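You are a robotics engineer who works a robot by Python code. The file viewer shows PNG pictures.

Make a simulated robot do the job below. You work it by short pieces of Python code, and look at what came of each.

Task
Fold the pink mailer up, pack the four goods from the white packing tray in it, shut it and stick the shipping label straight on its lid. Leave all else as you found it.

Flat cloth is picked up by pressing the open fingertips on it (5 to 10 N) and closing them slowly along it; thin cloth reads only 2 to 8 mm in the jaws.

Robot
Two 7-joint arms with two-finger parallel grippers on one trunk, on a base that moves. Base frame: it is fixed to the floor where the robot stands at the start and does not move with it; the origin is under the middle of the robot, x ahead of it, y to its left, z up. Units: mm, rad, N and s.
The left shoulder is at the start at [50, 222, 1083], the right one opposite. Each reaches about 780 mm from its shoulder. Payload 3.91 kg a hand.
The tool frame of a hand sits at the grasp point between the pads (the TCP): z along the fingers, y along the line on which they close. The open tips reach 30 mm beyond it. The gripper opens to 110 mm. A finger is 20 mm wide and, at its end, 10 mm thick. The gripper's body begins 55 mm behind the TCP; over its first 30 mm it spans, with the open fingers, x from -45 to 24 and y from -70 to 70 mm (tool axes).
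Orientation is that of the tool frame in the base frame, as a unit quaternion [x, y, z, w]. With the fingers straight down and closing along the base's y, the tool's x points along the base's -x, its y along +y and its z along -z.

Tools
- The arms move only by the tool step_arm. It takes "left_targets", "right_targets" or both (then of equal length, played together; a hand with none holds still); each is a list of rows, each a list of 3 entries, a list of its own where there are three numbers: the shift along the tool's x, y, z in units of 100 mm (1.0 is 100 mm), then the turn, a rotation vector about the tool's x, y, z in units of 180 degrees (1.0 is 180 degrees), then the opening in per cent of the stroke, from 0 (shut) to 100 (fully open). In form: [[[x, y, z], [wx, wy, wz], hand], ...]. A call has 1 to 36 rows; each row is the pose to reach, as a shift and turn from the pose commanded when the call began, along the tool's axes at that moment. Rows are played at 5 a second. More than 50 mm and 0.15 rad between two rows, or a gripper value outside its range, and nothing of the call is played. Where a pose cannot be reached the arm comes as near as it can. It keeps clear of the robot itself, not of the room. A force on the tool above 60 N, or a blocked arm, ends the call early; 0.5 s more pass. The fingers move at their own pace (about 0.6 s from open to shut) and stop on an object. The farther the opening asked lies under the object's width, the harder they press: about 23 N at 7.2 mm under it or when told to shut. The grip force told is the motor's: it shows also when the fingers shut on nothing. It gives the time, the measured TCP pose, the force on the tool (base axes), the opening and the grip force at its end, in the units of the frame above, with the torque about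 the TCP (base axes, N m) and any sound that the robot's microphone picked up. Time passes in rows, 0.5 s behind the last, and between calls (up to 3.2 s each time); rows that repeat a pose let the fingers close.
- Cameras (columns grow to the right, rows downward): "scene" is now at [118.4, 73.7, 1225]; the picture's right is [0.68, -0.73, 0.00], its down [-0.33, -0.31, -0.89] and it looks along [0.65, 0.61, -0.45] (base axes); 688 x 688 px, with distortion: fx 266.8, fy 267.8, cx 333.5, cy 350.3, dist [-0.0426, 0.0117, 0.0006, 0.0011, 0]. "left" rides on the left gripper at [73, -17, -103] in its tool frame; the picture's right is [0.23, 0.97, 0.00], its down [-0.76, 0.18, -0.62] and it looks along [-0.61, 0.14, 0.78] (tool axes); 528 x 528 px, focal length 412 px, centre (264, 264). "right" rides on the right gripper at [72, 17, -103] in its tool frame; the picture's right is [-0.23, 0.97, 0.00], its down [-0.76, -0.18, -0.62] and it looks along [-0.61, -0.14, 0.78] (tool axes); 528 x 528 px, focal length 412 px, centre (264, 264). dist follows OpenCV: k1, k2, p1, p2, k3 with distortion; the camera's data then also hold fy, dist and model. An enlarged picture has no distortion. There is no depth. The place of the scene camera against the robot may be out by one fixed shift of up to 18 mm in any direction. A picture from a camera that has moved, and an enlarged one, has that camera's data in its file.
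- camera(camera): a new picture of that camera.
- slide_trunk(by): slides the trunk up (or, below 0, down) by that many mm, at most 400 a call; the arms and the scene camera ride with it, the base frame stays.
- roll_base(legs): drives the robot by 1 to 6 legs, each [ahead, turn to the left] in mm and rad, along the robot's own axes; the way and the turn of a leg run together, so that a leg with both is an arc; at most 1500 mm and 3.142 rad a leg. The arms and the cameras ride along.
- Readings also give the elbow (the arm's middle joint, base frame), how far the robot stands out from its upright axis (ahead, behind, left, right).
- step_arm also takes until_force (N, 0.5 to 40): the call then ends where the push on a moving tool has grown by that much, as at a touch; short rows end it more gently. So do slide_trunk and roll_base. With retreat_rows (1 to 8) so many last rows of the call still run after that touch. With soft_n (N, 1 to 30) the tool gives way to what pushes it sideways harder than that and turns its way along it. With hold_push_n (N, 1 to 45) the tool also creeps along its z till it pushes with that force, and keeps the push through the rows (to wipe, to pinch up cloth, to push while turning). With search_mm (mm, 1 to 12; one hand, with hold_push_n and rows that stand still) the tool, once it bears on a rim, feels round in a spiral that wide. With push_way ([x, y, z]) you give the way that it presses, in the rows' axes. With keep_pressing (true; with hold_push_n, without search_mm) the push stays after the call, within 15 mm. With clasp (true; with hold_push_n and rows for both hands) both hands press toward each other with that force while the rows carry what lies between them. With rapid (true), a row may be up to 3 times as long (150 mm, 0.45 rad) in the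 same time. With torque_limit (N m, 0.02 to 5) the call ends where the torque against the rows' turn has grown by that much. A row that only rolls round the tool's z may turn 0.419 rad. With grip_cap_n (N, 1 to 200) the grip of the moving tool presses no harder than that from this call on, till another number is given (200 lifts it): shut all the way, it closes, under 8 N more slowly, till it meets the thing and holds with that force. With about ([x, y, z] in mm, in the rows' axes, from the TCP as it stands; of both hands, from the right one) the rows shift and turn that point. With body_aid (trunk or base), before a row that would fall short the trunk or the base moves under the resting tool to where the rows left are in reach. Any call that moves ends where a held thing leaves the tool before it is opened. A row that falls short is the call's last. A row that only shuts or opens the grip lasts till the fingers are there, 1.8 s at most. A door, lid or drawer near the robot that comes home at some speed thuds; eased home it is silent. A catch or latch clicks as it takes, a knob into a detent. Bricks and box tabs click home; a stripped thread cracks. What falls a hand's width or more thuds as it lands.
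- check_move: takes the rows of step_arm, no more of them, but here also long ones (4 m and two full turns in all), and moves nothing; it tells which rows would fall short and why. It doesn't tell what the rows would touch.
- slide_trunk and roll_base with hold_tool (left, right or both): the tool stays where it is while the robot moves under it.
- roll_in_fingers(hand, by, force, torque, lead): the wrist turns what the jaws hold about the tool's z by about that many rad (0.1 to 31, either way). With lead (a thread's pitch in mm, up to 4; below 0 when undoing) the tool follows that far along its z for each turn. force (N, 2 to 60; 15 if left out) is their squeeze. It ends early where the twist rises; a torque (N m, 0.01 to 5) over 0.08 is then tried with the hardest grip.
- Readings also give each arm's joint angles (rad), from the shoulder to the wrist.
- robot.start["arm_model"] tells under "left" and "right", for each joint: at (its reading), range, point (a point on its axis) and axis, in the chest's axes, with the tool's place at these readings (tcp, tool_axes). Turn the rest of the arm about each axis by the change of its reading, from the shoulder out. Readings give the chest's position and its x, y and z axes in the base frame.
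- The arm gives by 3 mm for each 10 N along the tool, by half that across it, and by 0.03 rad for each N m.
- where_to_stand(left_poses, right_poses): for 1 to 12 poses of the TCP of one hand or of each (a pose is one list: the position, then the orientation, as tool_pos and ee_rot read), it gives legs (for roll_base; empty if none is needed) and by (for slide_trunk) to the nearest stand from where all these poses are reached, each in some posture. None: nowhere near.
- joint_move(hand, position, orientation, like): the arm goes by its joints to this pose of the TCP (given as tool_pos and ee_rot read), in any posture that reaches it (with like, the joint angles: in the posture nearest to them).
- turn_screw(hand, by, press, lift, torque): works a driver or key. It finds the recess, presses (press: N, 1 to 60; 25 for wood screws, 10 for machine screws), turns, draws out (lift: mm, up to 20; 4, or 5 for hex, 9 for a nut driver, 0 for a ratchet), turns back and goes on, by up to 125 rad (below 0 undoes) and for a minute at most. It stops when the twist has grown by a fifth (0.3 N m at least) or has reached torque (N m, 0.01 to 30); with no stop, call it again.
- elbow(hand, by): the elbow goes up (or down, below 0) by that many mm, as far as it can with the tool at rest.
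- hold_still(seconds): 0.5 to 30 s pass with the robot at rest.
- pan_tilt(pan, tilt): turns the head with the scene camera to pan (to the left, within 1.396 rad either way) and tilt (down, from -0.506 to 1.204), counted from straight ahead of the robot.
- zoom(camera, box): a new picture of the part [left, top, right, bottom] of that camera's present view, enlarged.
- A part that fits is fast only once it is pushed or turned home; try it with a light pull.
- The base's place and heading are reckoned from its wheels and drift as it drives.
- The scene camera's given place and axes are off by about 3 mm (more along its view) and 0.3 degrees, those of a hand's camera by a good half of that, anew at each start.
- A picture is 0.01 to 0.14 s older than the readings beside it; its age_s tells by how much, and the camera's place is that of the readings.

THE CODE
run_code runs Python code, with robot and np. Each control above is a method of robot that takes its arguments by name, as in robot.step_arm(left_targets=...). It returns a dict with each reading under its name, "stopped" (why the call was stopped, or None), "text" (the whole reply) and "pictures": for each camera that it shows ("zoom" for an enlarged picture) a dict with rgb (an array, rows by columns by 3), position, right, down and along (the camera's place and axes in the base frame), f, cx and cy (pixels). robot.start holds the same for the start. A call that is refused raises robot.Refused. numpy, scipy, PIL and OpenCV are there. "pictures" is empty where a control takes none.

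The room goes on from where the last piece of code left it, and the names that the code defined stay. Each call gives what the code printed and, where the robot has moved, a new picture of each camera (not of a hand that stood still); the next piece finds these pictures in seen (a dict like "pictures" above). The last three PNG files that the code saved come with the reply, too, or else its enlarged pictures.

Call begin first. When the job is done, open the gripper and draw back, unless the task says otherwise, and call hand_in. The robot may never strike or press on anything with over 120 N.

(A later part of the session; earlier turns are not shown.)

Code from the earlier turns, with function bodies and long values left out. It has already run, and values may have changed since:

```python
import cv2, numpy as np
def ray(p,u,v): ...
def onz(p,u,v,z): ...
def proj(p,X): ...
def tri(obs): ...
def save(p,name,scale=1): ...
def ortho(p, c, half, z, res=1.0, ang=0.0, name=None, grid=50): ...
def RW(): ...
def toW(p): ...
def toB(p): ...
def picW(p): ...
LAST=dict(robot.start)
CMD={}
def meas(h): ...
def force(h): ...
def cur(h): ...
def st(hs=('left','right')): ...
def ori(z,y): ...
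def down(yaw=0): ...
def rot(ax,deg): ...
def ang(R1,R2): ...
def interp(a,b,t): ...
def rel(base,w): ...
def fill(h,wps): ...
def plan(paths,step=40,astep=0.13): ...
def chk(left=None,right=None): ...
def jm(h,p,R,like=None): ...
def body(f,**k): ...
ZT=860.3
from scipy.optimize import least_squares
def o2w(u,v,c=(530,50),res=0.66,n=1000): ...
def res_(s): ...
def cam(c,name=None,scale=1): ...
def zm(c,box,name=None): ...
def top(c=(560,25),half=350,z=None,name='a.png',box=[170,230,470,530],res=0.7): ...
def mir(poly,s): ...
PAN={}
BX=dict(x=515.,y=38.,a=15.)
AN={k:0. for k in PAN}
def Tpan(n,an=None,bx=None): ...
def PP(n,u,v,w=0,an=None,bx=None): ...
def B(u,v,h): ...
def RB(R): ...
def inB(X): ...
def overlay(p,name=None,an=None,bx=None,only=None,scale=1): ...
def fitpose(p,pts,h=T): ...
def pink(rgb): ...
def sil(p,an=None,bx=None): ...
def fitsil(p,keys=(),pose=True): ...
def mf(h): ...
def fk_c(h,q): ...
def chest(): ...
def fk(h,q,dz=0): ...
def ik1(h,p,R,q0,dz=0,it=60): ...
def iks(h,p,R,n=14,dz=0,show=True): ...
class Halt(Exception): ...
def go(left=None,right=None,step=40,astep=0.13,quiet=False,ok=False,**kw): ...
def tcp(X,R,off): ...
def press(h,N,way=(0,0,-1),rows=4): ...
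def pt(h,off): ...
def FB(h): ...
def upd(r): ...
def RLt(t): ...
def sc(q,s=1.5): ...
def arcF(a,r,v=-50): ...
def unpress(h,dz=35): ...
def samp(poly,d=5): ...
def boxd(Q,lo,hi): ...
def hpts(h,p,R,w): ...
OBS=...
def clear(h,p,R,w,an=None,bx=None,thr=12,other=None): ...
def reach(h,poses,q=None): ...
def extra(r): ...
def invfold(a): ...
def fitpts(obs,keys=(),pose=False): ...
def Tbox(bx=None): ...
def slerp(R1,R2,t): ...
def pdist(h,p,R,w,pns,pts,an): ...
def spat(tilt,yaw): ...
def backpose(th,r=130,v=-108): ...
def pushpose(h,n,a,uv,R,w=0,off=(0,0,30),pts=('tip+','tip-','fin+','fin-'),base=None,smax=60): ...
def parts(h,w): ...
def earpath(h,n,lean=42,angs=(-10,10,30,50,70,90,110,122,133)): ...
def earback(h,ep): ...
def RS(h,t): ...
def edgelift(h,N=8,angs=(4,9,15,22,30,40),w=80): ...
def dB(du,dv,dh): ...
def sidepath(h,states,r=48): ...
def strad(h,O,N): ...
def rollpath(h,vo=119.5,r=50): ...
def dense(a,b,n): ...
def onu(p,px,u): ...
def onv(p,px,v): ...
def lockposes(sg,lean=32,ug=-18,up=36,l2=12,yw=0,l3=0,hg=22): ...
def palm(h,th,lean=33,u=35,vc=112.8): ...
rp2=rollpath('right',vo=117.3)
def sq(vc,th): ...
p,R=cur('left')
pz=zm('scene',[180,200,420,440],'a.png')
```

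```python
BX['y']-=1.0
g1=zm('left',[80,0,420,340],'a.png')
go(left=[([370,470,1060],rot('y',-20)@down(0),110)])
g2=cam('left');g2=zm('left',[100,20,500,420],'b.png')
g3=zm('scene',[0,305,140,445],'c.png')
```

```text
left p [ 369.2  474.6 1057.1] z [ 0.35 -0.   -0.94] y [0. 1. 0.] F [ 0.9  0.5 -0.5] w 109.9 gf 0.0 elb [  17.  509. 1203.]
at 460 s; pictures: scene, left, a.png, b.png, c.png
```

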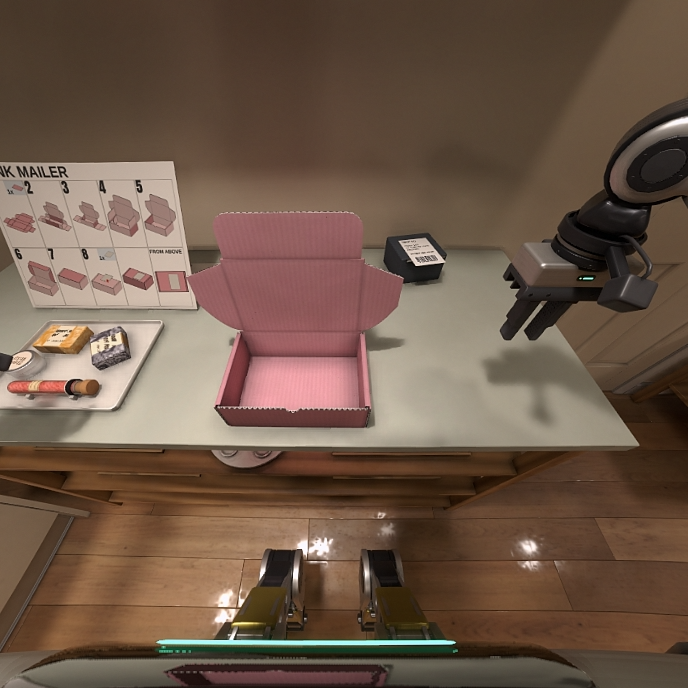

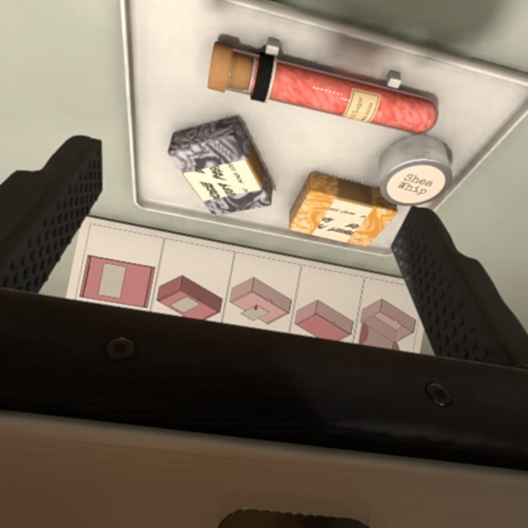

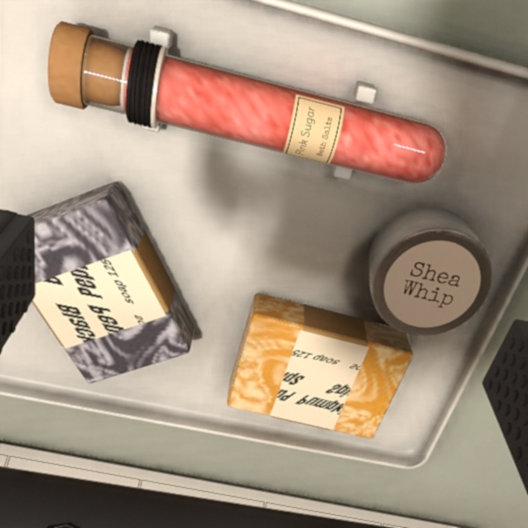

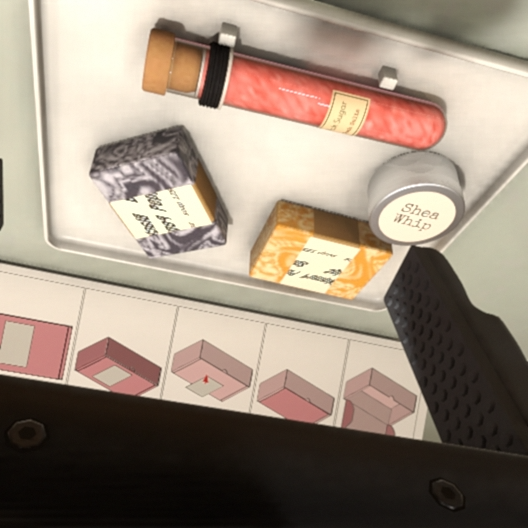

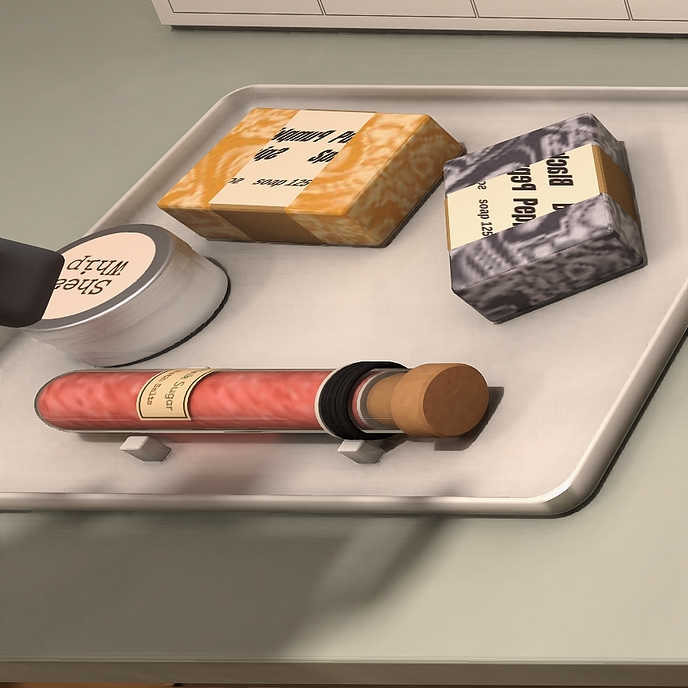

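```python
def tr(nm,*o):
    X,e=tri(o);print(nm,(X-[0,0,ZT]).round(1),e);return X
O1=[tr('orange',(g1,252,313),(g2,274,224),(g3,346,213)),tr('orange',(g1,412,353),(g2,391,252),(g3,158,204)),tr('orange',(g1,373,437),(g2,351,297),(g3,252,108)),tr('orange',(g1,228,405),(g2,250,275),(g3,428,116))]
P1=[tr('purple',(g1,110,197),(g2,178,150),(g3,451,289)),tr('purple',(g1,190,351),(g2,226,242),(g3,444,162)),tr('purple',(g1,88,381),(g2,148,256),(g3,592,113))]
print(onz(g2,91,175,P1[0][2])-[0,0,ZT],onz(g3,613,229,P1[0][2])-[0,0,ZT])
TN=tr('tin',(g1,432,281),(g2,416,214),(g3,93,274))
tr('tube label',(g1,316,130),(g2,346,115),(g3,170,392))
tr('tube end',(g1,444,153),(g2,446,127),(g3,35,403))
tr('cork end',(g1,52,63),(g2,146,60),(g3,455,401))
tr('chock',(g1,366,93),(g2,388,79),(g3,140,443));tr('chock',(g1,162,36),(g2,228,35),(g3,356,446))
tr('traycorner',(g1,418,465),(g2,377,308),(g3,240,87))
a=ortho(g1,(520,540),150,ZT+30,res=0.4,name='a.png',grid=20);
```

```text
orange [524.1 533.6  23.8] [1.0, 1.4, 0.8]
orange [528.6 618.1  23.6] [0.8, 0.8, 0.2]
orange [585.9 615.1  24.7] [1.2, 1.3, 0.6]
orange [582.1 532.4  24.3] [0.4, 1.3, 1.4]
purple [481.6 462.8  24.7] [0.9, 0.7, 0.5]
purple [552.4 507.3  24.1] [0.5, 0.6, 0.2]
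purple [583.1 456.8  24.6] [1.0, 1.5, 1.0]
[515.783 413.344  24.703] [513.478 412.361  24.703]
tin [487.5 612.6  26.8] [1.4, 0.5, 1.0]
tube label [434.2 543.5  24.6] [0.1, 0.3, 0.4]
tube end [432.  599.2  18.8] [0.4, 0.5, 0.3]
cork end [434.3 437.8  19. ] [0.7, 0.8, 1.2]
chock [420.3 561.4   7.4] [0.8, 0.2, 0.7]
chock [418.7 476.    7.7] [0.9, 0.5, 0.7]
traycorner [614.4 653.5   9.3] [2.5, 2.7, 0.2]
at 460 s; pictures: a.png
```

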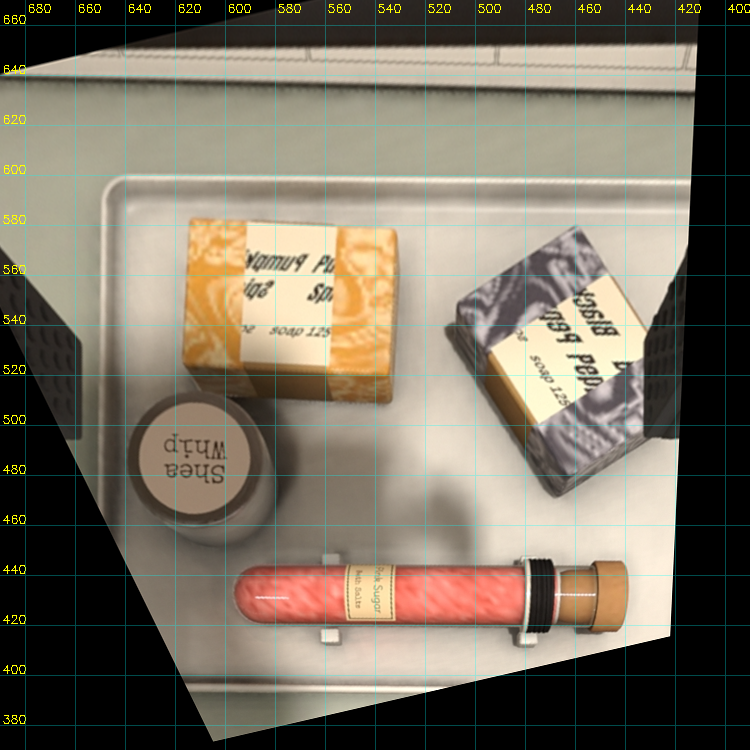

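```python
RT=down(-90);pT=np.array([433.5,517,ZT+16.5+26])
reach('left',[(pT,RT),([555,570,ZT+38],down(-93)),([555,570,ZT+38],down(87)),([487,612,ZT+38],down(-90)),([533,460,ZT+38],down(32))])
go(left=[(pT+[0,0,110],RT,60),(pT+[0,0,45],RT,60)])
pl=cam('left');ortho(pl,(440,500),120,ZT+17,res=0.3,name='a.png',grid=10);
```

```text
left [434. 517. 903.] err 0.0 mg 0.73 [ 1.13  1.46 -1.43  1.54  1.53 -1.27 -1.49] [ 158.  520. 1178.]
    left [555. 570. 898.] err 0.0 mg 0.52 [ 1.23  0.91 -1.28  0.56  1.44 -1.41 -1.99] [ 298.  449. 1137.]
    left [555. 570. 898.] err 213.0 mg 0.00 [ 1.27  0.93 -1.41  0.59  1.54 -1.38 -3.  ] [ 295.  453. 1144.]
    left [487. 612. 898.] err 0.0 mg 0.64 [ 1.13  1.18 -1.28  0.84  1.53 -1.37 -1.93] [ 230.  494. 1146.]
    left [533. 460. 898.] err 0.0 mg 0.60 [ 1.14  1.1  -1.3   1.26  1.42 -1.4   0.71] [ 250.  482. 1139.]
left p [433.1 519.4 946.5] z [-0.01 -0.   -1.  ] y [ 1.   -0.   -0.01] F [-0.1 -0.6 -0.1] w 59.5 gf 0.1 elb [ 153.  521. 1186.]
at 464 s; pictures: scene, left, a.png
```

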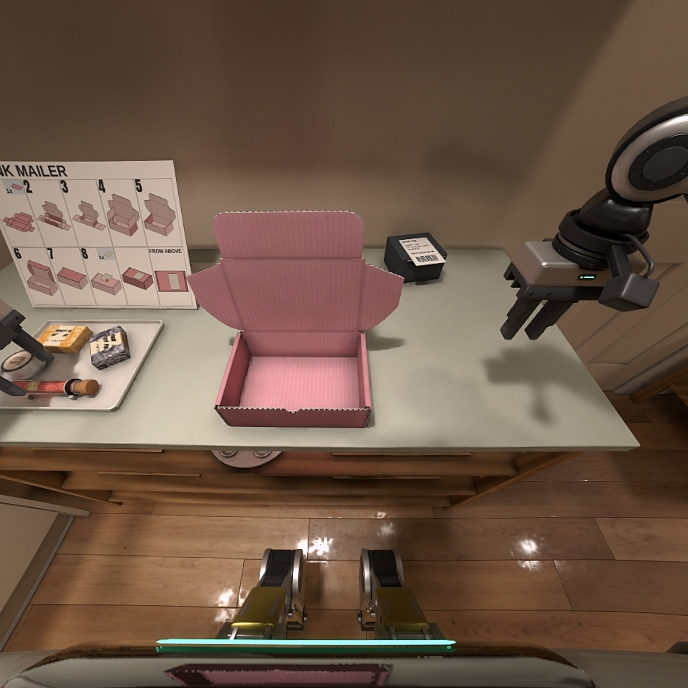

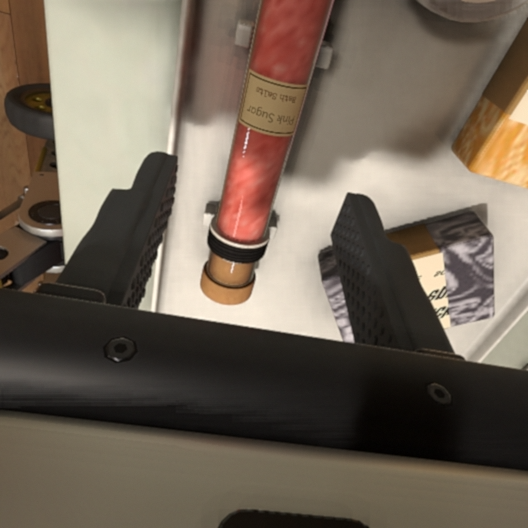

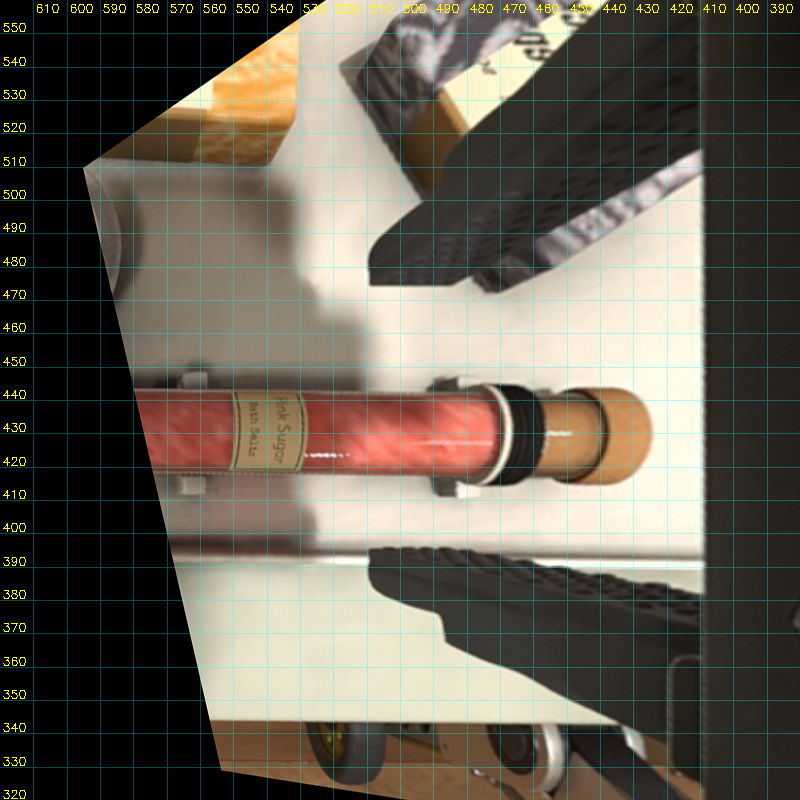

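```python
pT=np.array([431.8,517,ZT+40.5])
go(left=[(pT+[0,0,30],RT,44),(pT,RT,44)],step=8)
go(left=[(pT,RT,0)]*3,grip_cap_n=15);
go(left=[(pT+[0,0,25],RT,0)],step=6)
go(left=[(pT+[0,0,120],RT,0)],step=20)
pz=zm('scene',[0,290,140,430],'a.png')
```

```text
left p [431.6 519.2 898.6] z [-0. -0. -1.] y [ 1. -0. -0.] F [-0.3 -0.1  0.3] w 44.5 gf 0.0 elb [ 157.  521. 1182.]
left p [431.7 518.6 897.7] z [ 0. -0. -1.] y [ 1. -0.  0.] F [ 0.2 -0.1  0.6] w 24.3 gf 13.6 elb [ 160.  519. 1180.]
left p [432.  519.2 922.9] z [ 0. -0. -1.] y [ 1. -0.  0.] F [ 0.3 -0.6 -1.4] w 24.3 gf 13.3 elb [ 154.  519. 1183.]
left p [ 432.   518.7 1019.3] z [ 0. -0. -1.] y [ 1. -0.  0.] F [ 0.4  0.3 -1.3] w 24.3 gf 13.3 elb [ 142.  521. 1194.]
at 471 s; pictures: scene, left, a.png
```

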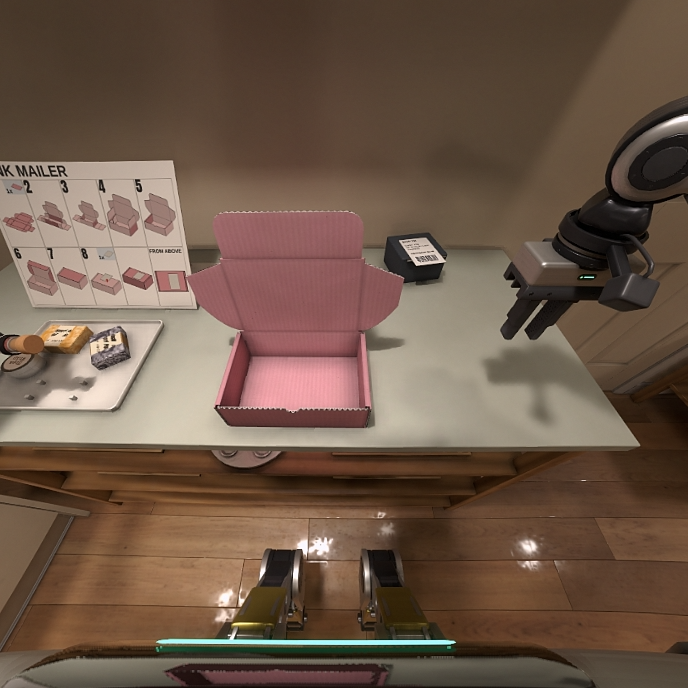

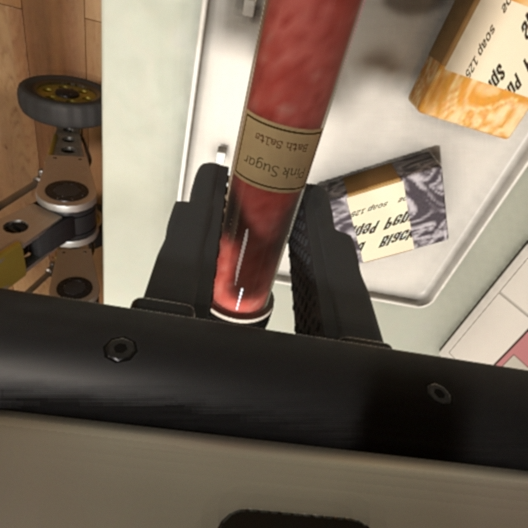

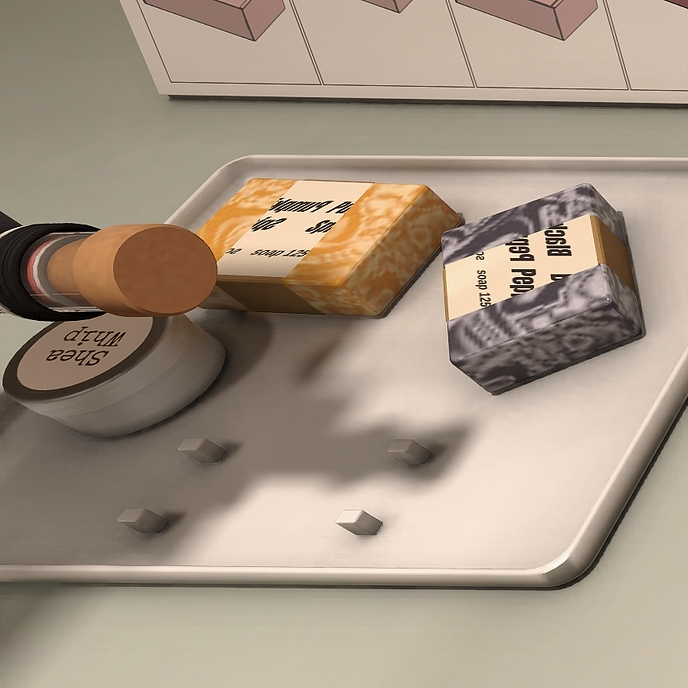

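```python
RP=RB(rot('y',-24)@down(-90));OT=(0,0,21.5)
def tb(u,h): return tcp(B(u,0,h),RP,OT)
for u,h in ((25,130),(38,60),(38,21)): print(clear('left',tb(u,h),RP,32,thr=8))
reach('left',[(tb(38,21),RP)])
go(left=[([420,300,1030],RP,0),(tb(15,135),RP,0),(tb(30,90),RP,0),(tb(37,40),RP,0)],step=25)
pz=zm('scene',[200,290,400,490],'a.png')
```

```text
[]
[]
[(-0.3, 'tip-', 'base'), (2.7, 'tip-', 'table'), (6.2, 'body', 'lid'), (7.7, 'tip+', 'B')]
    left [471.  56. 901.] err 0.0 mg 0.53 [ 1.24  0.47 -1.65  1.98  0.79 -1.48  0.01] [ 368.  342. 1107.]
left p [470.2  55.1 918.6] z [ 0.41 -0.01 -0.91] y [ 0.91 -0.01  0.41] F [-0.9  0.1 -1. ] w 24.3 gf 13.0 elb [ 365.  344. 1111.]
at 476 s; pictures: scene, left, a.png
```

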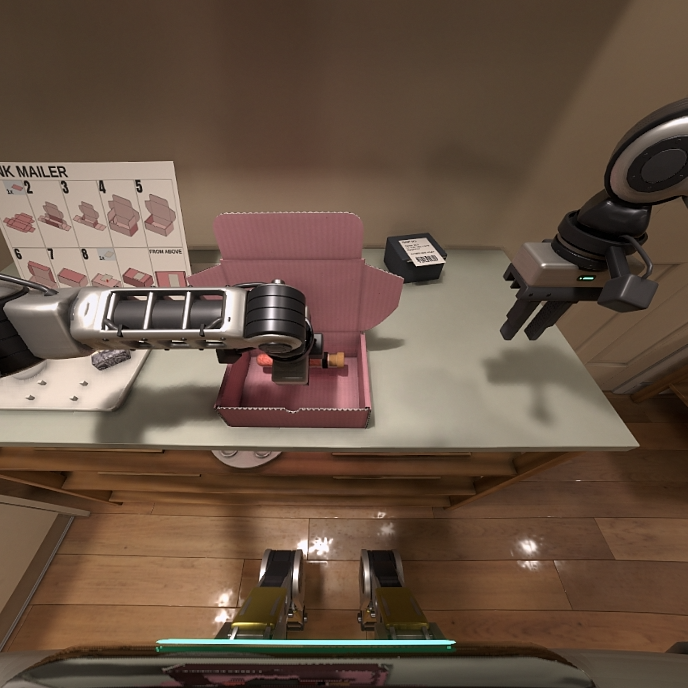

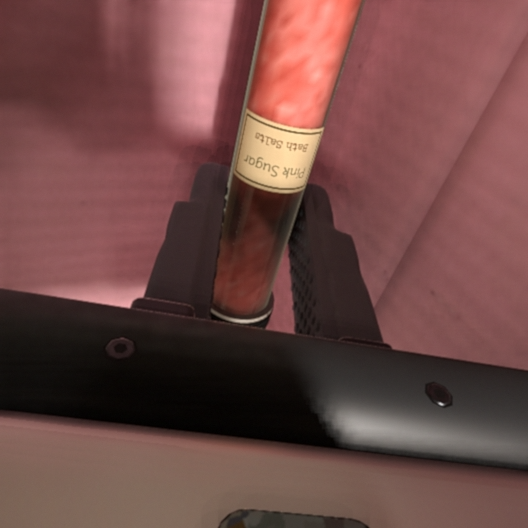

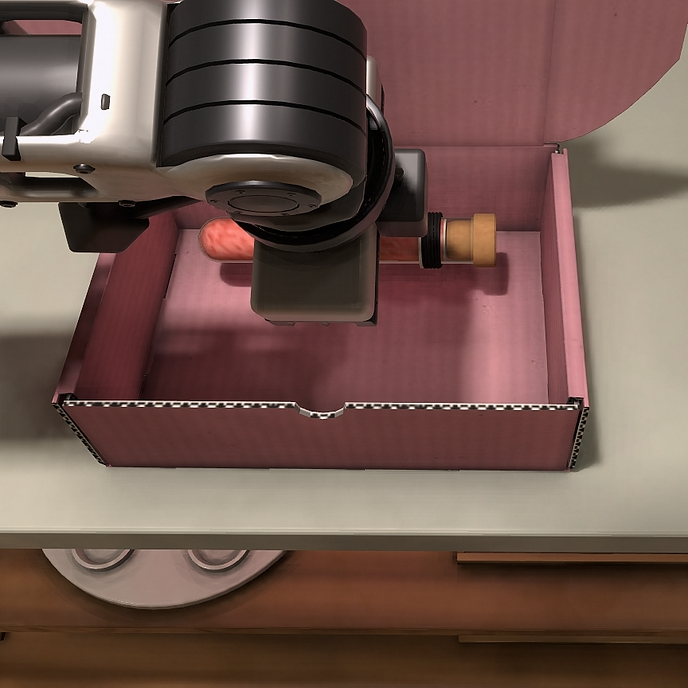

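```python
go(left=[(tb(39,12),RP,0)],step=2,until_force=3);print(inB(pt('left',OT)))
p,R=cur('left')
go(left=[(p+[0,0,1.5],R,0),(p+[0,0,2],R,28),(p+[0,0,2],R,28),(p+[0,0,3],R,32),(p+[0,0,3],R,32)],ok=True,quiet=True)
go(left=[(p+[0,0,3]-R[:,2]*35,R,32)],step=5,quiet=True)
go(left=[(p+[0,0,20]-R[:,2]*110,R,32),([450,330,1040],down(0),80)],step=30)
pz=zm('scene',[200,290,400,490],'a.png')
```

```text
>> stopped in row 12 (left hand): the force on the tool changed by as much as was asked; the commanded pose now lies on the row's line, as far along as the tool got
left p [470.5  57.5 900.5] z [ 0.41 -0.01 -0.91] y [ 0.91 -0.01  0.41] F [0.5 0.1 1.2] w 24.2 gf 13.8 elb [ 364.  343. 1098.]
[37.426  1.415 20.582]
left p [ 449.   329.6 1037.6] z [-0.   -0.01 -1.  ] y [-0.    1.   -0.01] F [-0.5  1.2 -0.1] w 80.4 gf 0.1 elb [ 221.  498. 1173.]
at 486 s; pictures: scene, left, a.png
```

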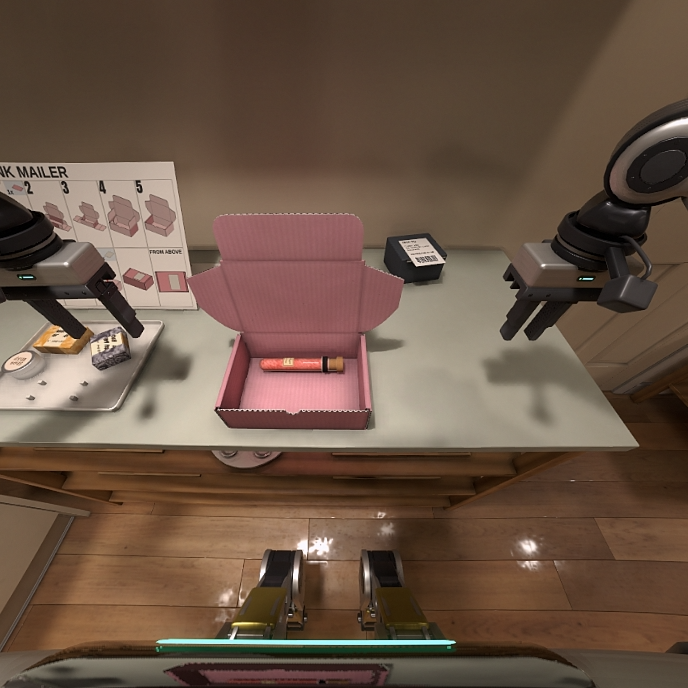

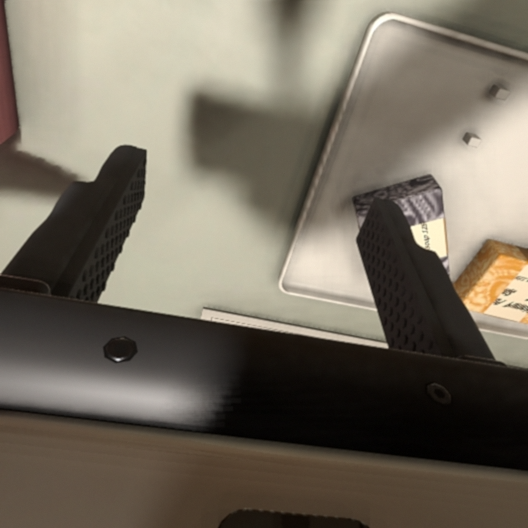

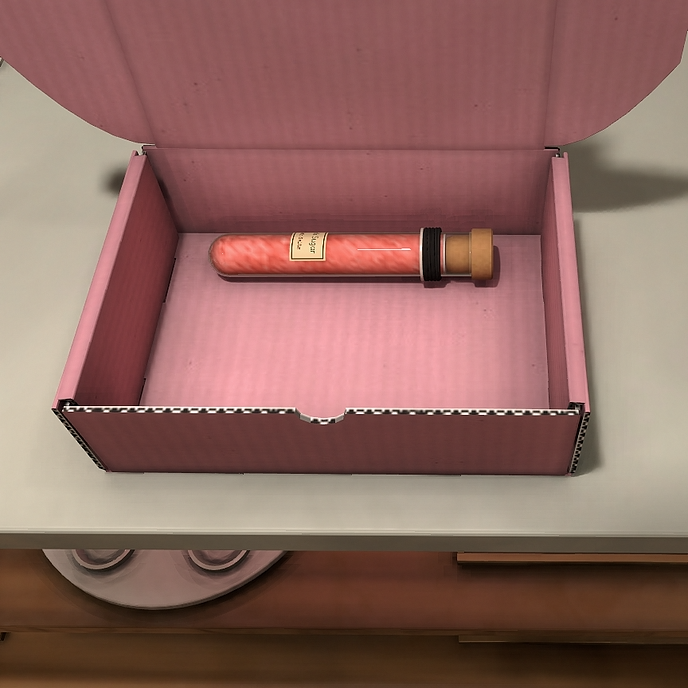

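```python
def fitbox(obs):
    def rs(s):
        o=[]
        for p,X,px in obs:
            W=np.array([s[0],s[1],ZT])+rot('z',s[2])@np.array(X,float);o+=list((proj(p,W)[0]-px)*np.linalg.norm(W-p['position'])/p['f'])
        return o
    f=least_squares(rs,[BX['x'],BX['y'],BX['a']]);BX.update(x=float(f.x[0]),y=float(f.x[1]),a=float(f.x[2]));print({k:round(v,1) for k,v in BX.items()},f.fun.round(1))
fitbox([(pz,(-75,117.5,72),(52,409)),(pz,(-75,-117.5,72),(590,412)),(pz,(72,108,3),(178,233)),(pz,(72,-108,3),(541,234)),(pz,(-75,116,0),(107,472)),(pz,(-75,-116,0),(575,475))])
print(inB(onz(pz,211,256,ZT+15.5)),inB(onz(pz,492,254,ZT+17)))
RQ=down(32.3);pQ=np.array([532.8,459.9,ZT+40])
go(left=[(pQ+[0,0,100],RQ,85),(pQ+[0,0,45],RQ,85)])
pl=cam('left');ortho(pl,(533,460),90,ZT+26,res=0.25,name='a.png',grid=10);
```

```text
{'x': 440.3, 'y': 55.6, 'a': -0.3} [-0.2 -0.1  0.9 -0.7  0.7  0.   0.3  0.  -0.5  0.7 -1.3 -0. ]
[46.478 81.787 15.5  ] [ 47.368 -77.711  17.   ]
left p [530.6 461.8 943.6] z [-0. -0. -1.] y [-0.54  0.84 -0.  ] F [-0.8 -0.4 -0.1] w 85.4 gf 0.0 elb [ 243.  487. 1145.]
at 487 s; pictures: scene, left, a.png
```

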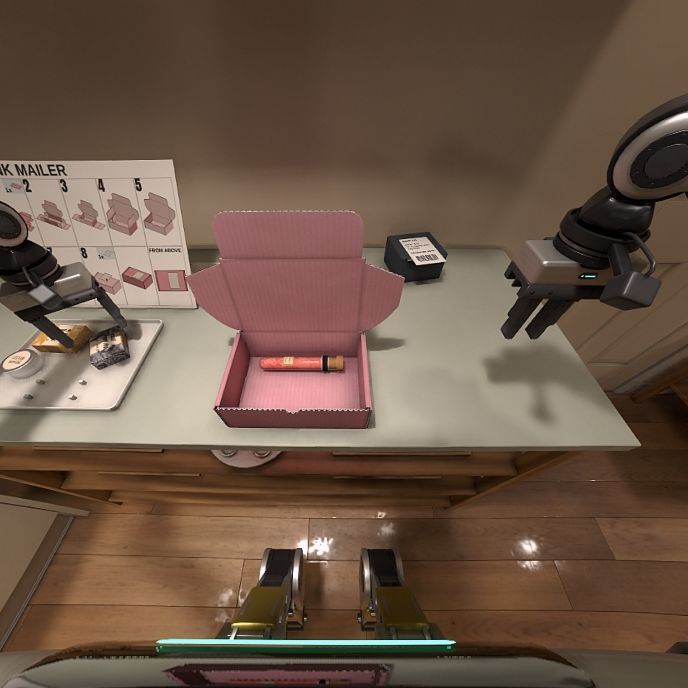

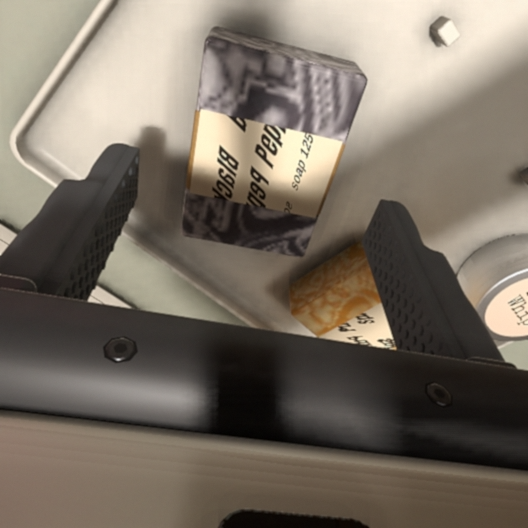

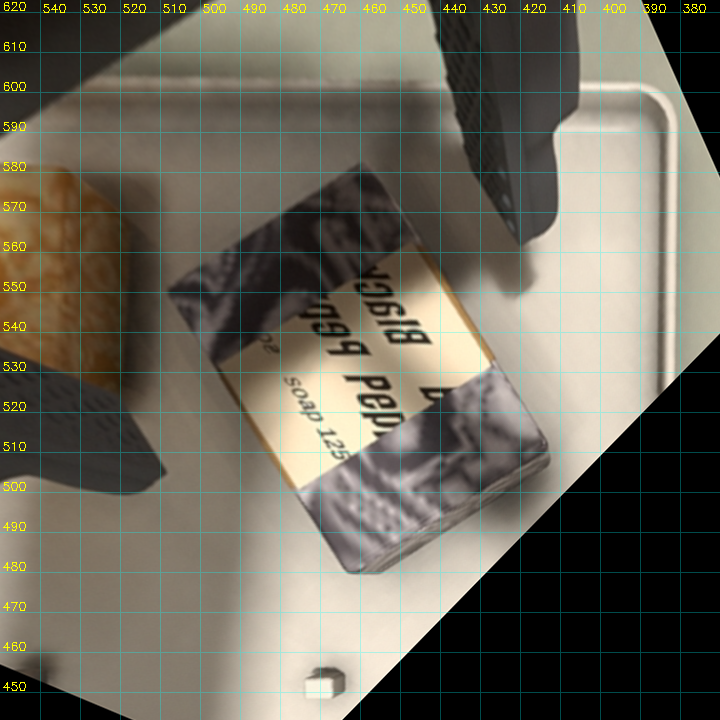

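```python
RQ=down(33);pQ=np.array([532.6,459.7,ZT+41.5])
go(left=[(pQ+[0,0,30],RQ,78),(pQ,RQ,78)],step=8)
go(left=[(pQ,RQ,0)]*4,grip_cap_n=20)
gz=meas('left')[0][2]-ZT
go(left=[(pQ+[0,0,25],RQ,0)],step=6)
R0=RB(down(0))
go(left=[(pQ+[-20,0,120],RQ,0),([430,250,1025],R0,0),(B(-18,-58,155),R0,0),(B(-18,-58,125),R0,0)],step=25)
pl=cam('left');pz=zm('scene',[200,290,400,490],'a.png')
```

```text
left p [530.6 459.6 900.2] z [ 0. -0. -1.] y [-0.54  0.84 -0.  ] F [ 0.4  0.9 -0.1] w 77.5 gf 0.0 elb [ 247.  480. 1139.]
left p [530.6 459.8 900.4] z [ 0. -0. -1.] y [-0.54  0.84 -0.  ] F [-0.1 -1.1  0.1] w 59.4 gf 18.3 elb [ 247.  480. 1139.]
left p [531.3 461.  927. ] z [ 0. -0. -1.] y [-0.54  0.84 -0.  ] F [-0.5  0.1 -1.2] w 59.4 gf 18.3 elb [ 242.  483. 1147.]
left p [423.1  -2.9 984.3] z [ 0.   -0.01 -1.  ] y [-0.    1.   -0.01] F [ 0.4 -0.4 -1.7] w 59.4 gf 18.0 elb [ 396.  284. 1145.]
at 499 s; pictures: scene, left, a.png
```

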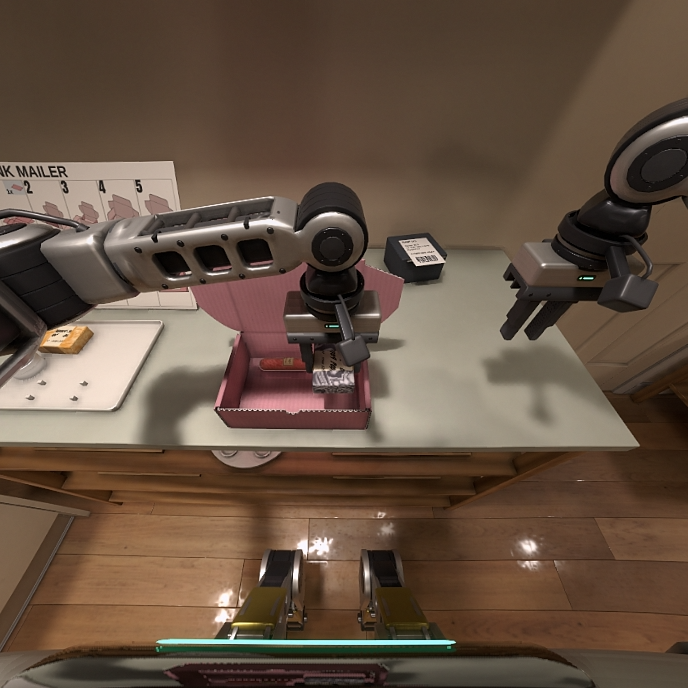

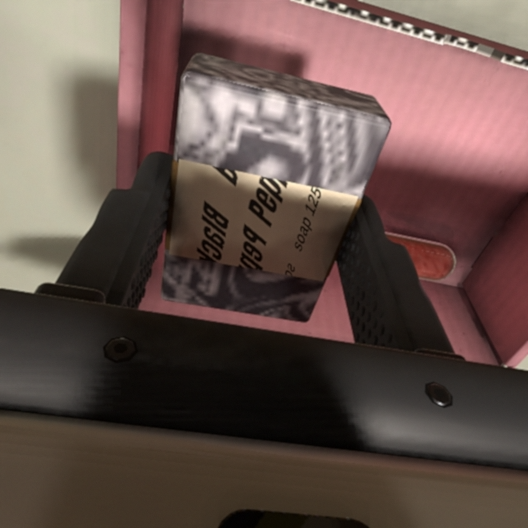

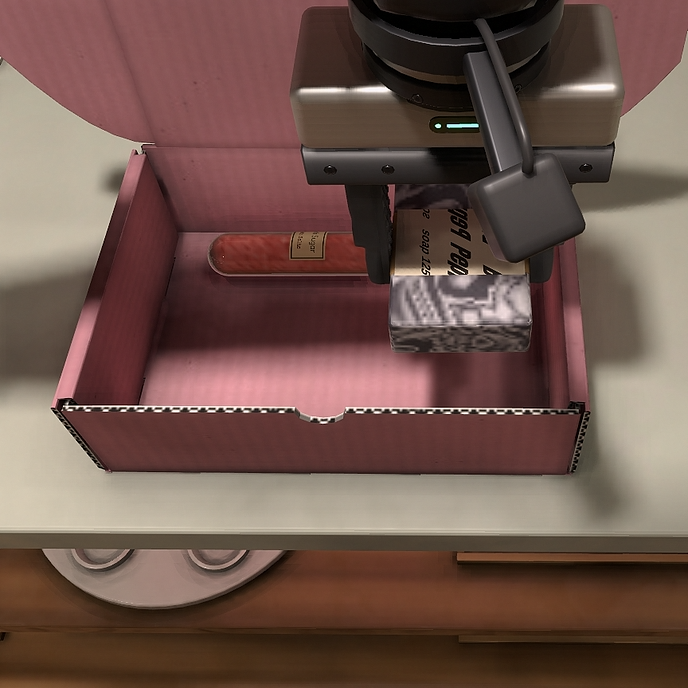

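```python
def placesoap(v,R0,gz,w):
    go(left=[(B(-18,v,110),R0,0),(B(-18,v,gz+6),R0,0)],step=8,until_force=4)
    if LAST['stopped']: raise Halt('touch')
    go(left=[(B(-4,v,gz+5),R0,0)],step=2,quiet=True)
    go(left=[(B(-4,v,gz-8),R0,0)],step=1.5,until_force=3);print(inB(meas('left')[0]))
    p,R=cur('left')
    go(left=[(p,R,w+4.5)]*4,ok=True)
placesoap(-59.5,R0,gz,59.4)
pz=zm('scene',[200,290,400,490],'a.png')
```

```text
left p [422.7  -3.6 905. ] z [ 0.   -0.01 -1.  ] y [-0.    1.   -0.01] F [-0.7 -0.2 -1.3] w 59.4 gf 18.6 elb [ 385.  283. 1106.]
  >> stopped in row 6 (left hand): the force on the tool changed by as much as was asked; the commanded pose now lies on the row's line, as far along as the tool got
left p [437.3  -5.5 897.9] z [ 0. -0. -1.] y [-0.  1. -0.] F [-0.1  0.7  0.6] w 59.4 gf 18.0 elb [ 385.  279. 1105.]
[ -2.776 -61.097  37.6  ]
left p [437.3  -5.1 897.9] z [ 0. -0. -1.] y [-0.  1. -0.] F [ 0.5 -0.4 -0.4] w 63.7 gf 0.1 elb [ 385.  281. 1103.]
at 507 s; pictures: scene, left, a.png
```

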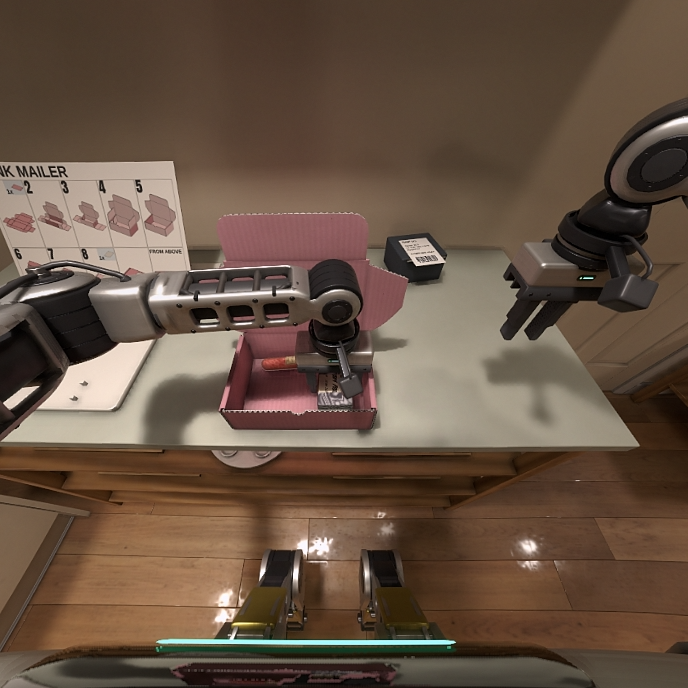

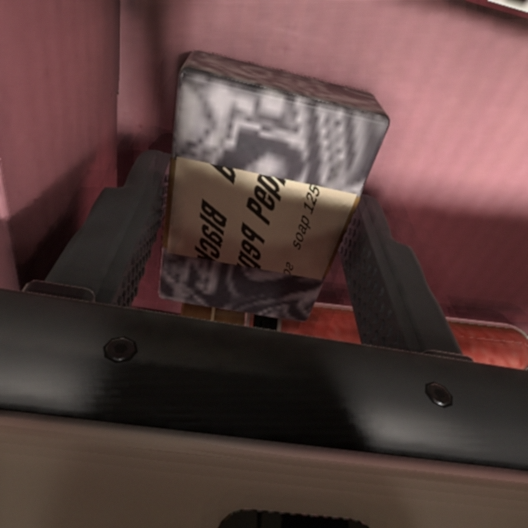

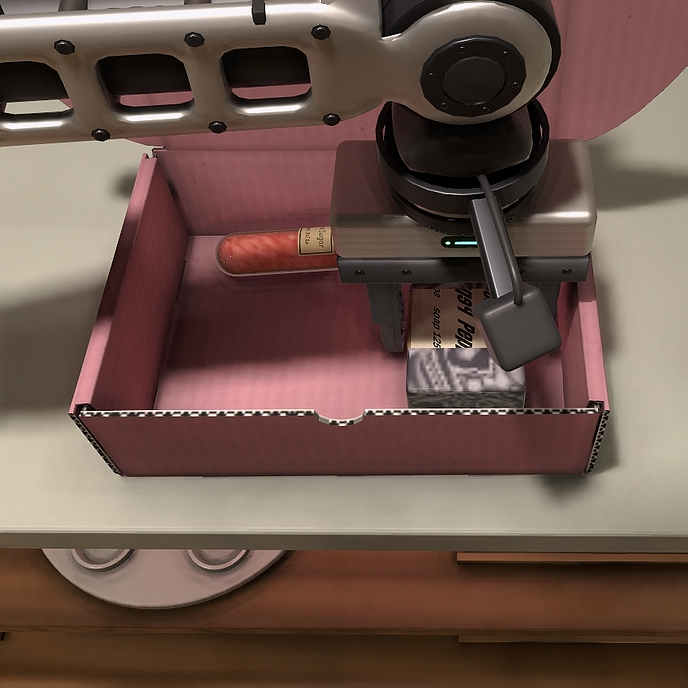

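```python
def parts(h,w):
    s=17 if h=='right' else -17;o=w/2
    return {'tip+':((-10,o,5),(10,o+10,30)),'tip-':((-10,-o-10,5),(10,-o,30)),'fin+':((-11,o,-55),(11,o+15,5)),'fin-':((-11,-o-15,-55),(11,-o,5)),
     'blk':((-14,-o-22,-55),(14,o+22,-33)),
     'body':((-26,-70,-85),(24,70,-55)),'body2':((-28,-65,-118),(28,65,-85)),'box':((-48,-30,-120),(-26,30,-62)),'wrist':((-42,-42,-235),(42,42,-118)),'cam':((55,s-24,-145),(110,s+24,-88)),'brk':((20,s-12,-160),(80,s+12,-115))}
p,R=cur('left');go(left=[(p+[0,0,30],R,64)],step=6,quiet=True)
RO=down(-92.9);pO=np.array([555,570,ZT+41.5])
go(left=[(p+[-10,0,125],R,64),([450,330,1040],down(-45),80),(pO+[-20,0,110],RO,80),(pO+[0,0,45],RO,80)])
pl=cam('left');ortho(pl,(545,575),90,ZT+26,res=0.25,name='b.png',grid=10);
pz=zm('scene',[200,290,400,490],'a.png')
```

```text
left p [553.9 569.4 949.1] z [-0.01  0.   -1.  ] y [ 1.   -0.05 -0.01] F [-1.1 -0.8  0.5] w 79.7 gf 0.1 elb [ 294.  459. 1163.]
at 513 s; pictures: scene, left, b.png, a.png
```

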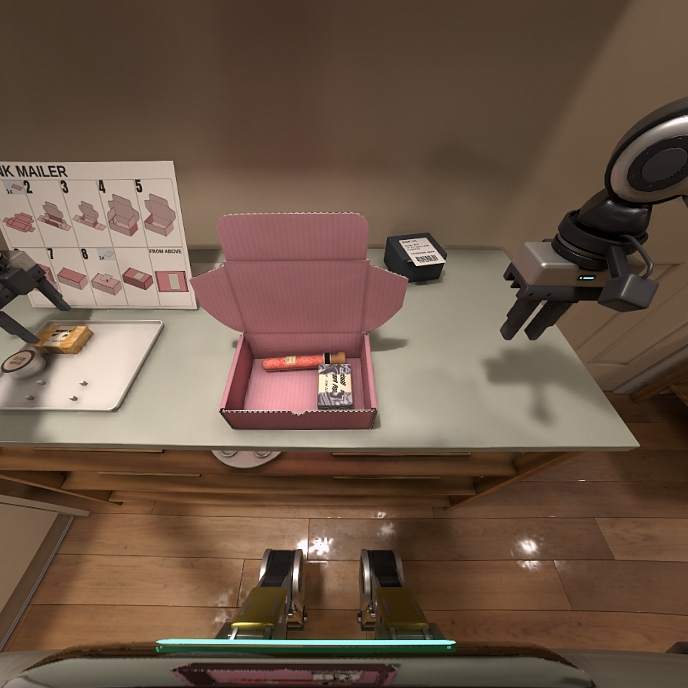

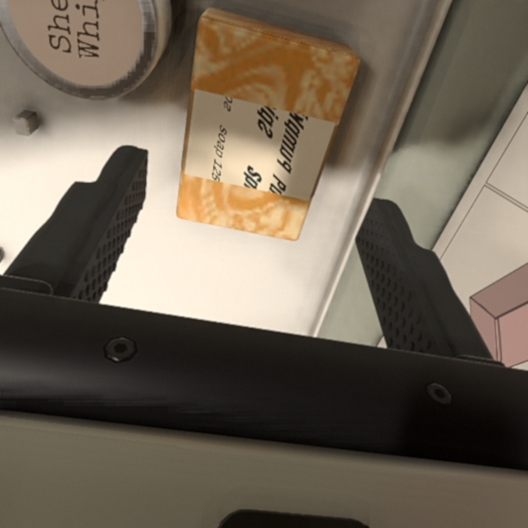

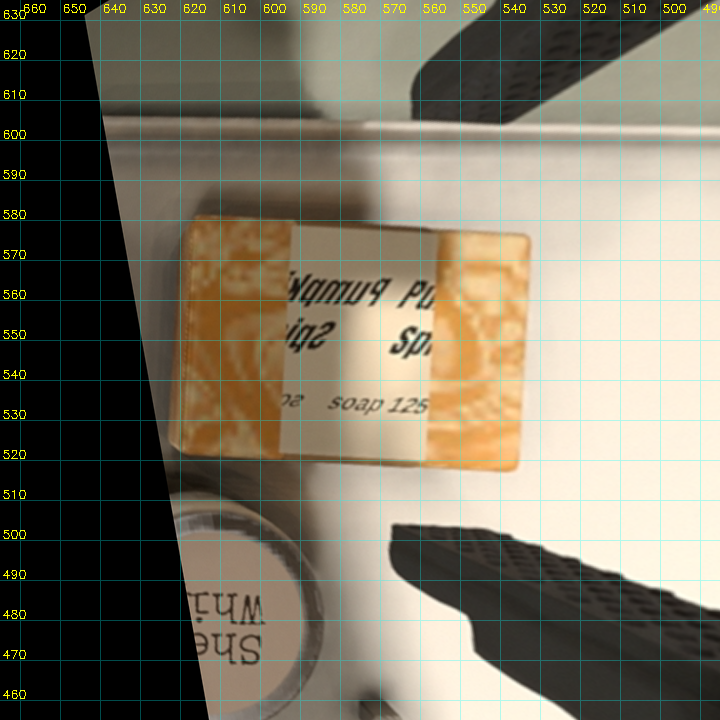

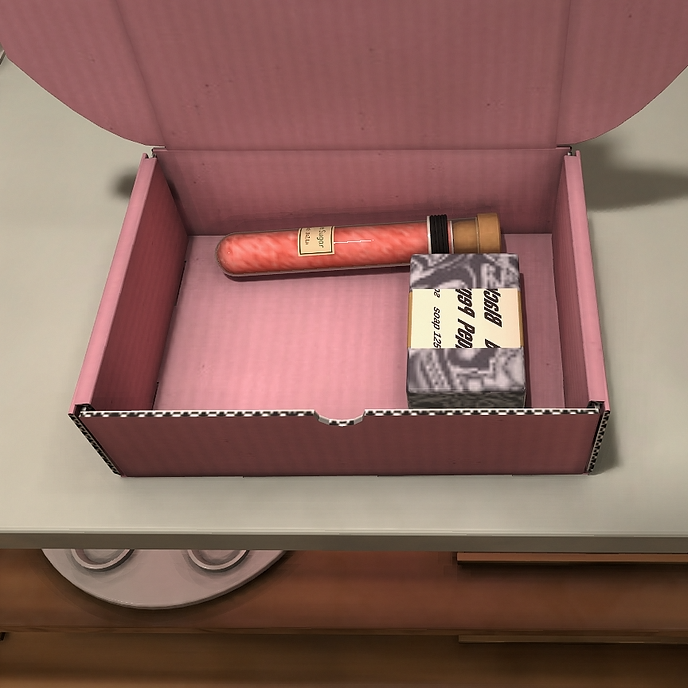

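```python
import inspect
print(BX)
print(fitbox([(pz,(-75,117.5,72),(69,415)),(pz,(-75,-117.5,72),(610,411)),(pz,(72,108,3),(189,236)),(pz,(72,-108,3),(553,234)),(pz,(-75,116,0),(122,475)),(pz,(-75,-116,0),(594,473))]))
print(BX)
pl=cam('left','l.png'); ps=cam('scene','s.png')
```

```text
{'x': 440.33540041796977, 'y': 55.56115829603164, 'a': -0.280683569463646}
{'x': 438.9, 'y': 47.9, 'a': 0.4} [ 0.1 -0.8  1.1 -0.7  0.5 -0.3  0.3 -0.5 -0.1  1.5 -1.9  0.6]
None
{'x': 438.9294627545963, 'y': 47.85259230000624, 'a': 0.38869536521548725}
at 513 s; pictures: l.png, s.png
```

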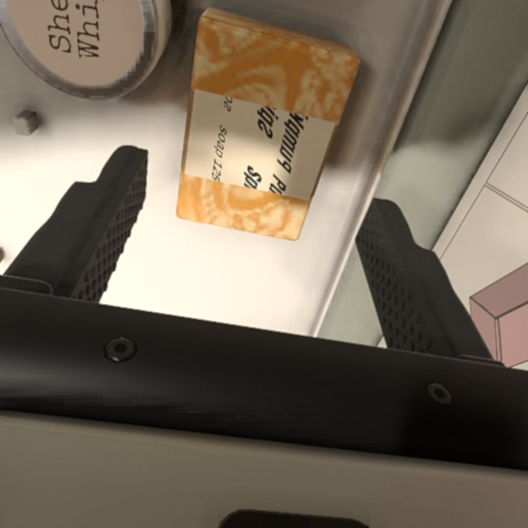

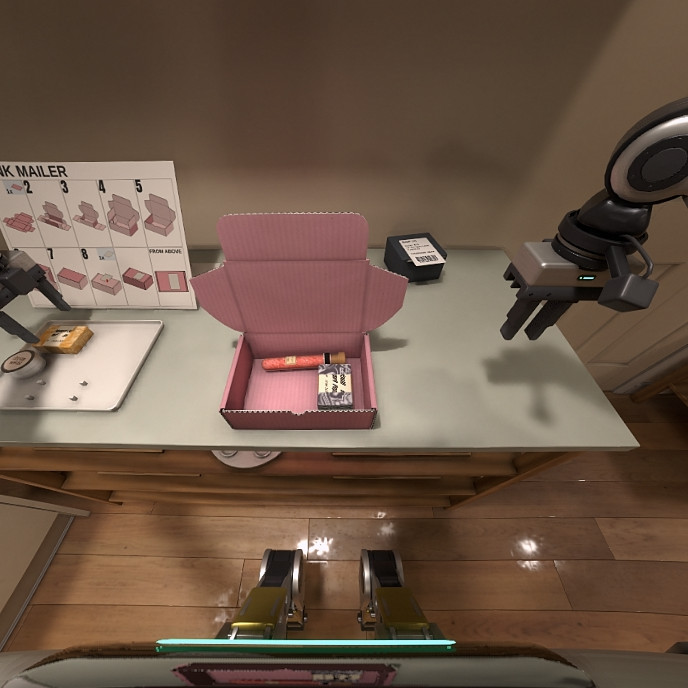

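```python
ortho(pl,(535,580),110,ZT+26,0.33,name='o.png',grid=20)
st(['left']); print(cur('left'))
print(AN); print({k:v for k,v in PAN.items()}); print(OBS)
```

```text
left p [553.9 569.4 949.1] z [-0.01  0.   -1.  ] y [ 1.   -0.05 -0.01] F [-1.1 -0.8  0.5] w 79.7 gf 0.1 elb [ 294.  459. 1163.]
(array([555. , 570. , 946.8]), array([[ 0.051,  0.999,  0.   ],
       [ 0.999, -0.051,  0.   ],
       [ 0.   ,  0.   , -1.   ]]))
{'base': 0.0, 'F': 89, 'B': 88, 'lid': -1, 'tuck': 0, 'eFL': 90, 'eBL': 90, 'SL': 90, 'TL': 90, 'IL': 90, 'dL': 0.0, 'eFR': 90, 'eBR': 90, 'SR': 90, 'TR': 90, 'IR': 90, 'dR': 0}
{'base': (None, None, None, [(-73.5, -116), (-73.5, 116), (73.5, 116), (73.5, -116)]), 'F': ('base', (-73.5, 0), (-1, 0), [(-73.5, -112.5), (-144, -112.5), (-144, -11), (-135, -6), (-135, 6), (-144, 11), (-144, 112.5), (-73.5, 112.5)]), 'B': ('base', (73.5, 0), (1, 0), [(73.5, -112.5), (144, -112.5), (144, 112.5), (73.5, 112.5)]), 'lid': ('B', (144, 0), (1, 0), [(144, -104), (288, -104), (288, 104), (144, 104)]), 'tuck': ('lid', (288, 0), (1, 0), [(288, -99), (338, -99), (349, -94), (354, -83), (354, 83), (349, 94), (338, 99), (288, 99)]), 'eFL': ('F', (0, 112.5), (0, 1), [(-77, 112.5), (-77, 178), (-80, 181), (-127, 181), (-139, 156), (-142, 112.5)]), 'eBL': ('B', (0, 112.5), (0, 1), [(77, 112.5), (77, 178), (80, 181), (127, 181), (139, 156), (142, 112.5)]), 'SL': ('base', (0, 116), (0, 1), [(-75, 116), (-75, 186.5), (75, 186.5), (75, 116)]), 'TL': ('SL', (0, 186.5), (0, 1), [(-71, 186.5), (-71, 193), (71, 193), (71, 186.5)]), 'IL': ('TL', (0, 193), (0, 1), [(-71, 193), (-68.5, 262), (-53, 262), (-51, 264.5), (-27, 264.5), (-25, 262), (25, 262), (27, 264.5), (51, 264.5), (53, 262), (68.5, 262), (71, 193)]), 'dL': ('lid', (0, 104), (0, 1), [(147, 104), (149, 118), (158, 132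), (178, 149), (207, 165.5), (260, 165.5), (282, 104)]), 'eFR': ('F', (0, -112.5), (0, -1), [(-77, -112.5), (-77, -178), (-80, -181), (-127, -181), (-139, -156), (-142, -112.5)]), 'eBR': ('B', (0, -112.5), (0, -1), [(77, -112.5), (77, -178), (80, -181), (127, -181), (139, -156), (142, -112.5)]), 'SR': ('base', (0, -116), (0, -1), [(-75, -116), (-75, -186.5), (75, -186.5), (75, -116)]), 'TR': ('SR', (0, -186.5), (0, -1), [(-71, -186.5), (-71, -193), (71, -193), (71, -186.5)]), 'IR': ('TR', (0, -193), (0, -1), [(-71, -193), (-68.5, -262), (-53, -262), (-51, -264.5), (-27, -264.5), (-25, -262), (25, -262), (27, -264.5), (51, -264.5), (53, -262), (68.5, -262), (71, -193)]), 'dR': ('lid', (0, -104), (0, -1), [(147, -104), (149, -118), (158, -132), (178, -149), (207, -165.5), (260, -165.5), (282, -104)])}
{'disp': ((745, -300, 860.3), (870, -140, 935.3)), 'label': ((720, -300, 915.3), (760, -200, 935.3)), 'card': ((650, 315, 860.3), (850, 650, 1100.3)), 'tray': ((385, 380, 860.3), (620, 720, 875.3)), 'wall': ((915, -600, 860.3), (1000, 1000, 1760.3)), 'goods': ((405, 420, 860.3), (600, 700, 905.3))}
at 513 s; pictures: o.png
```

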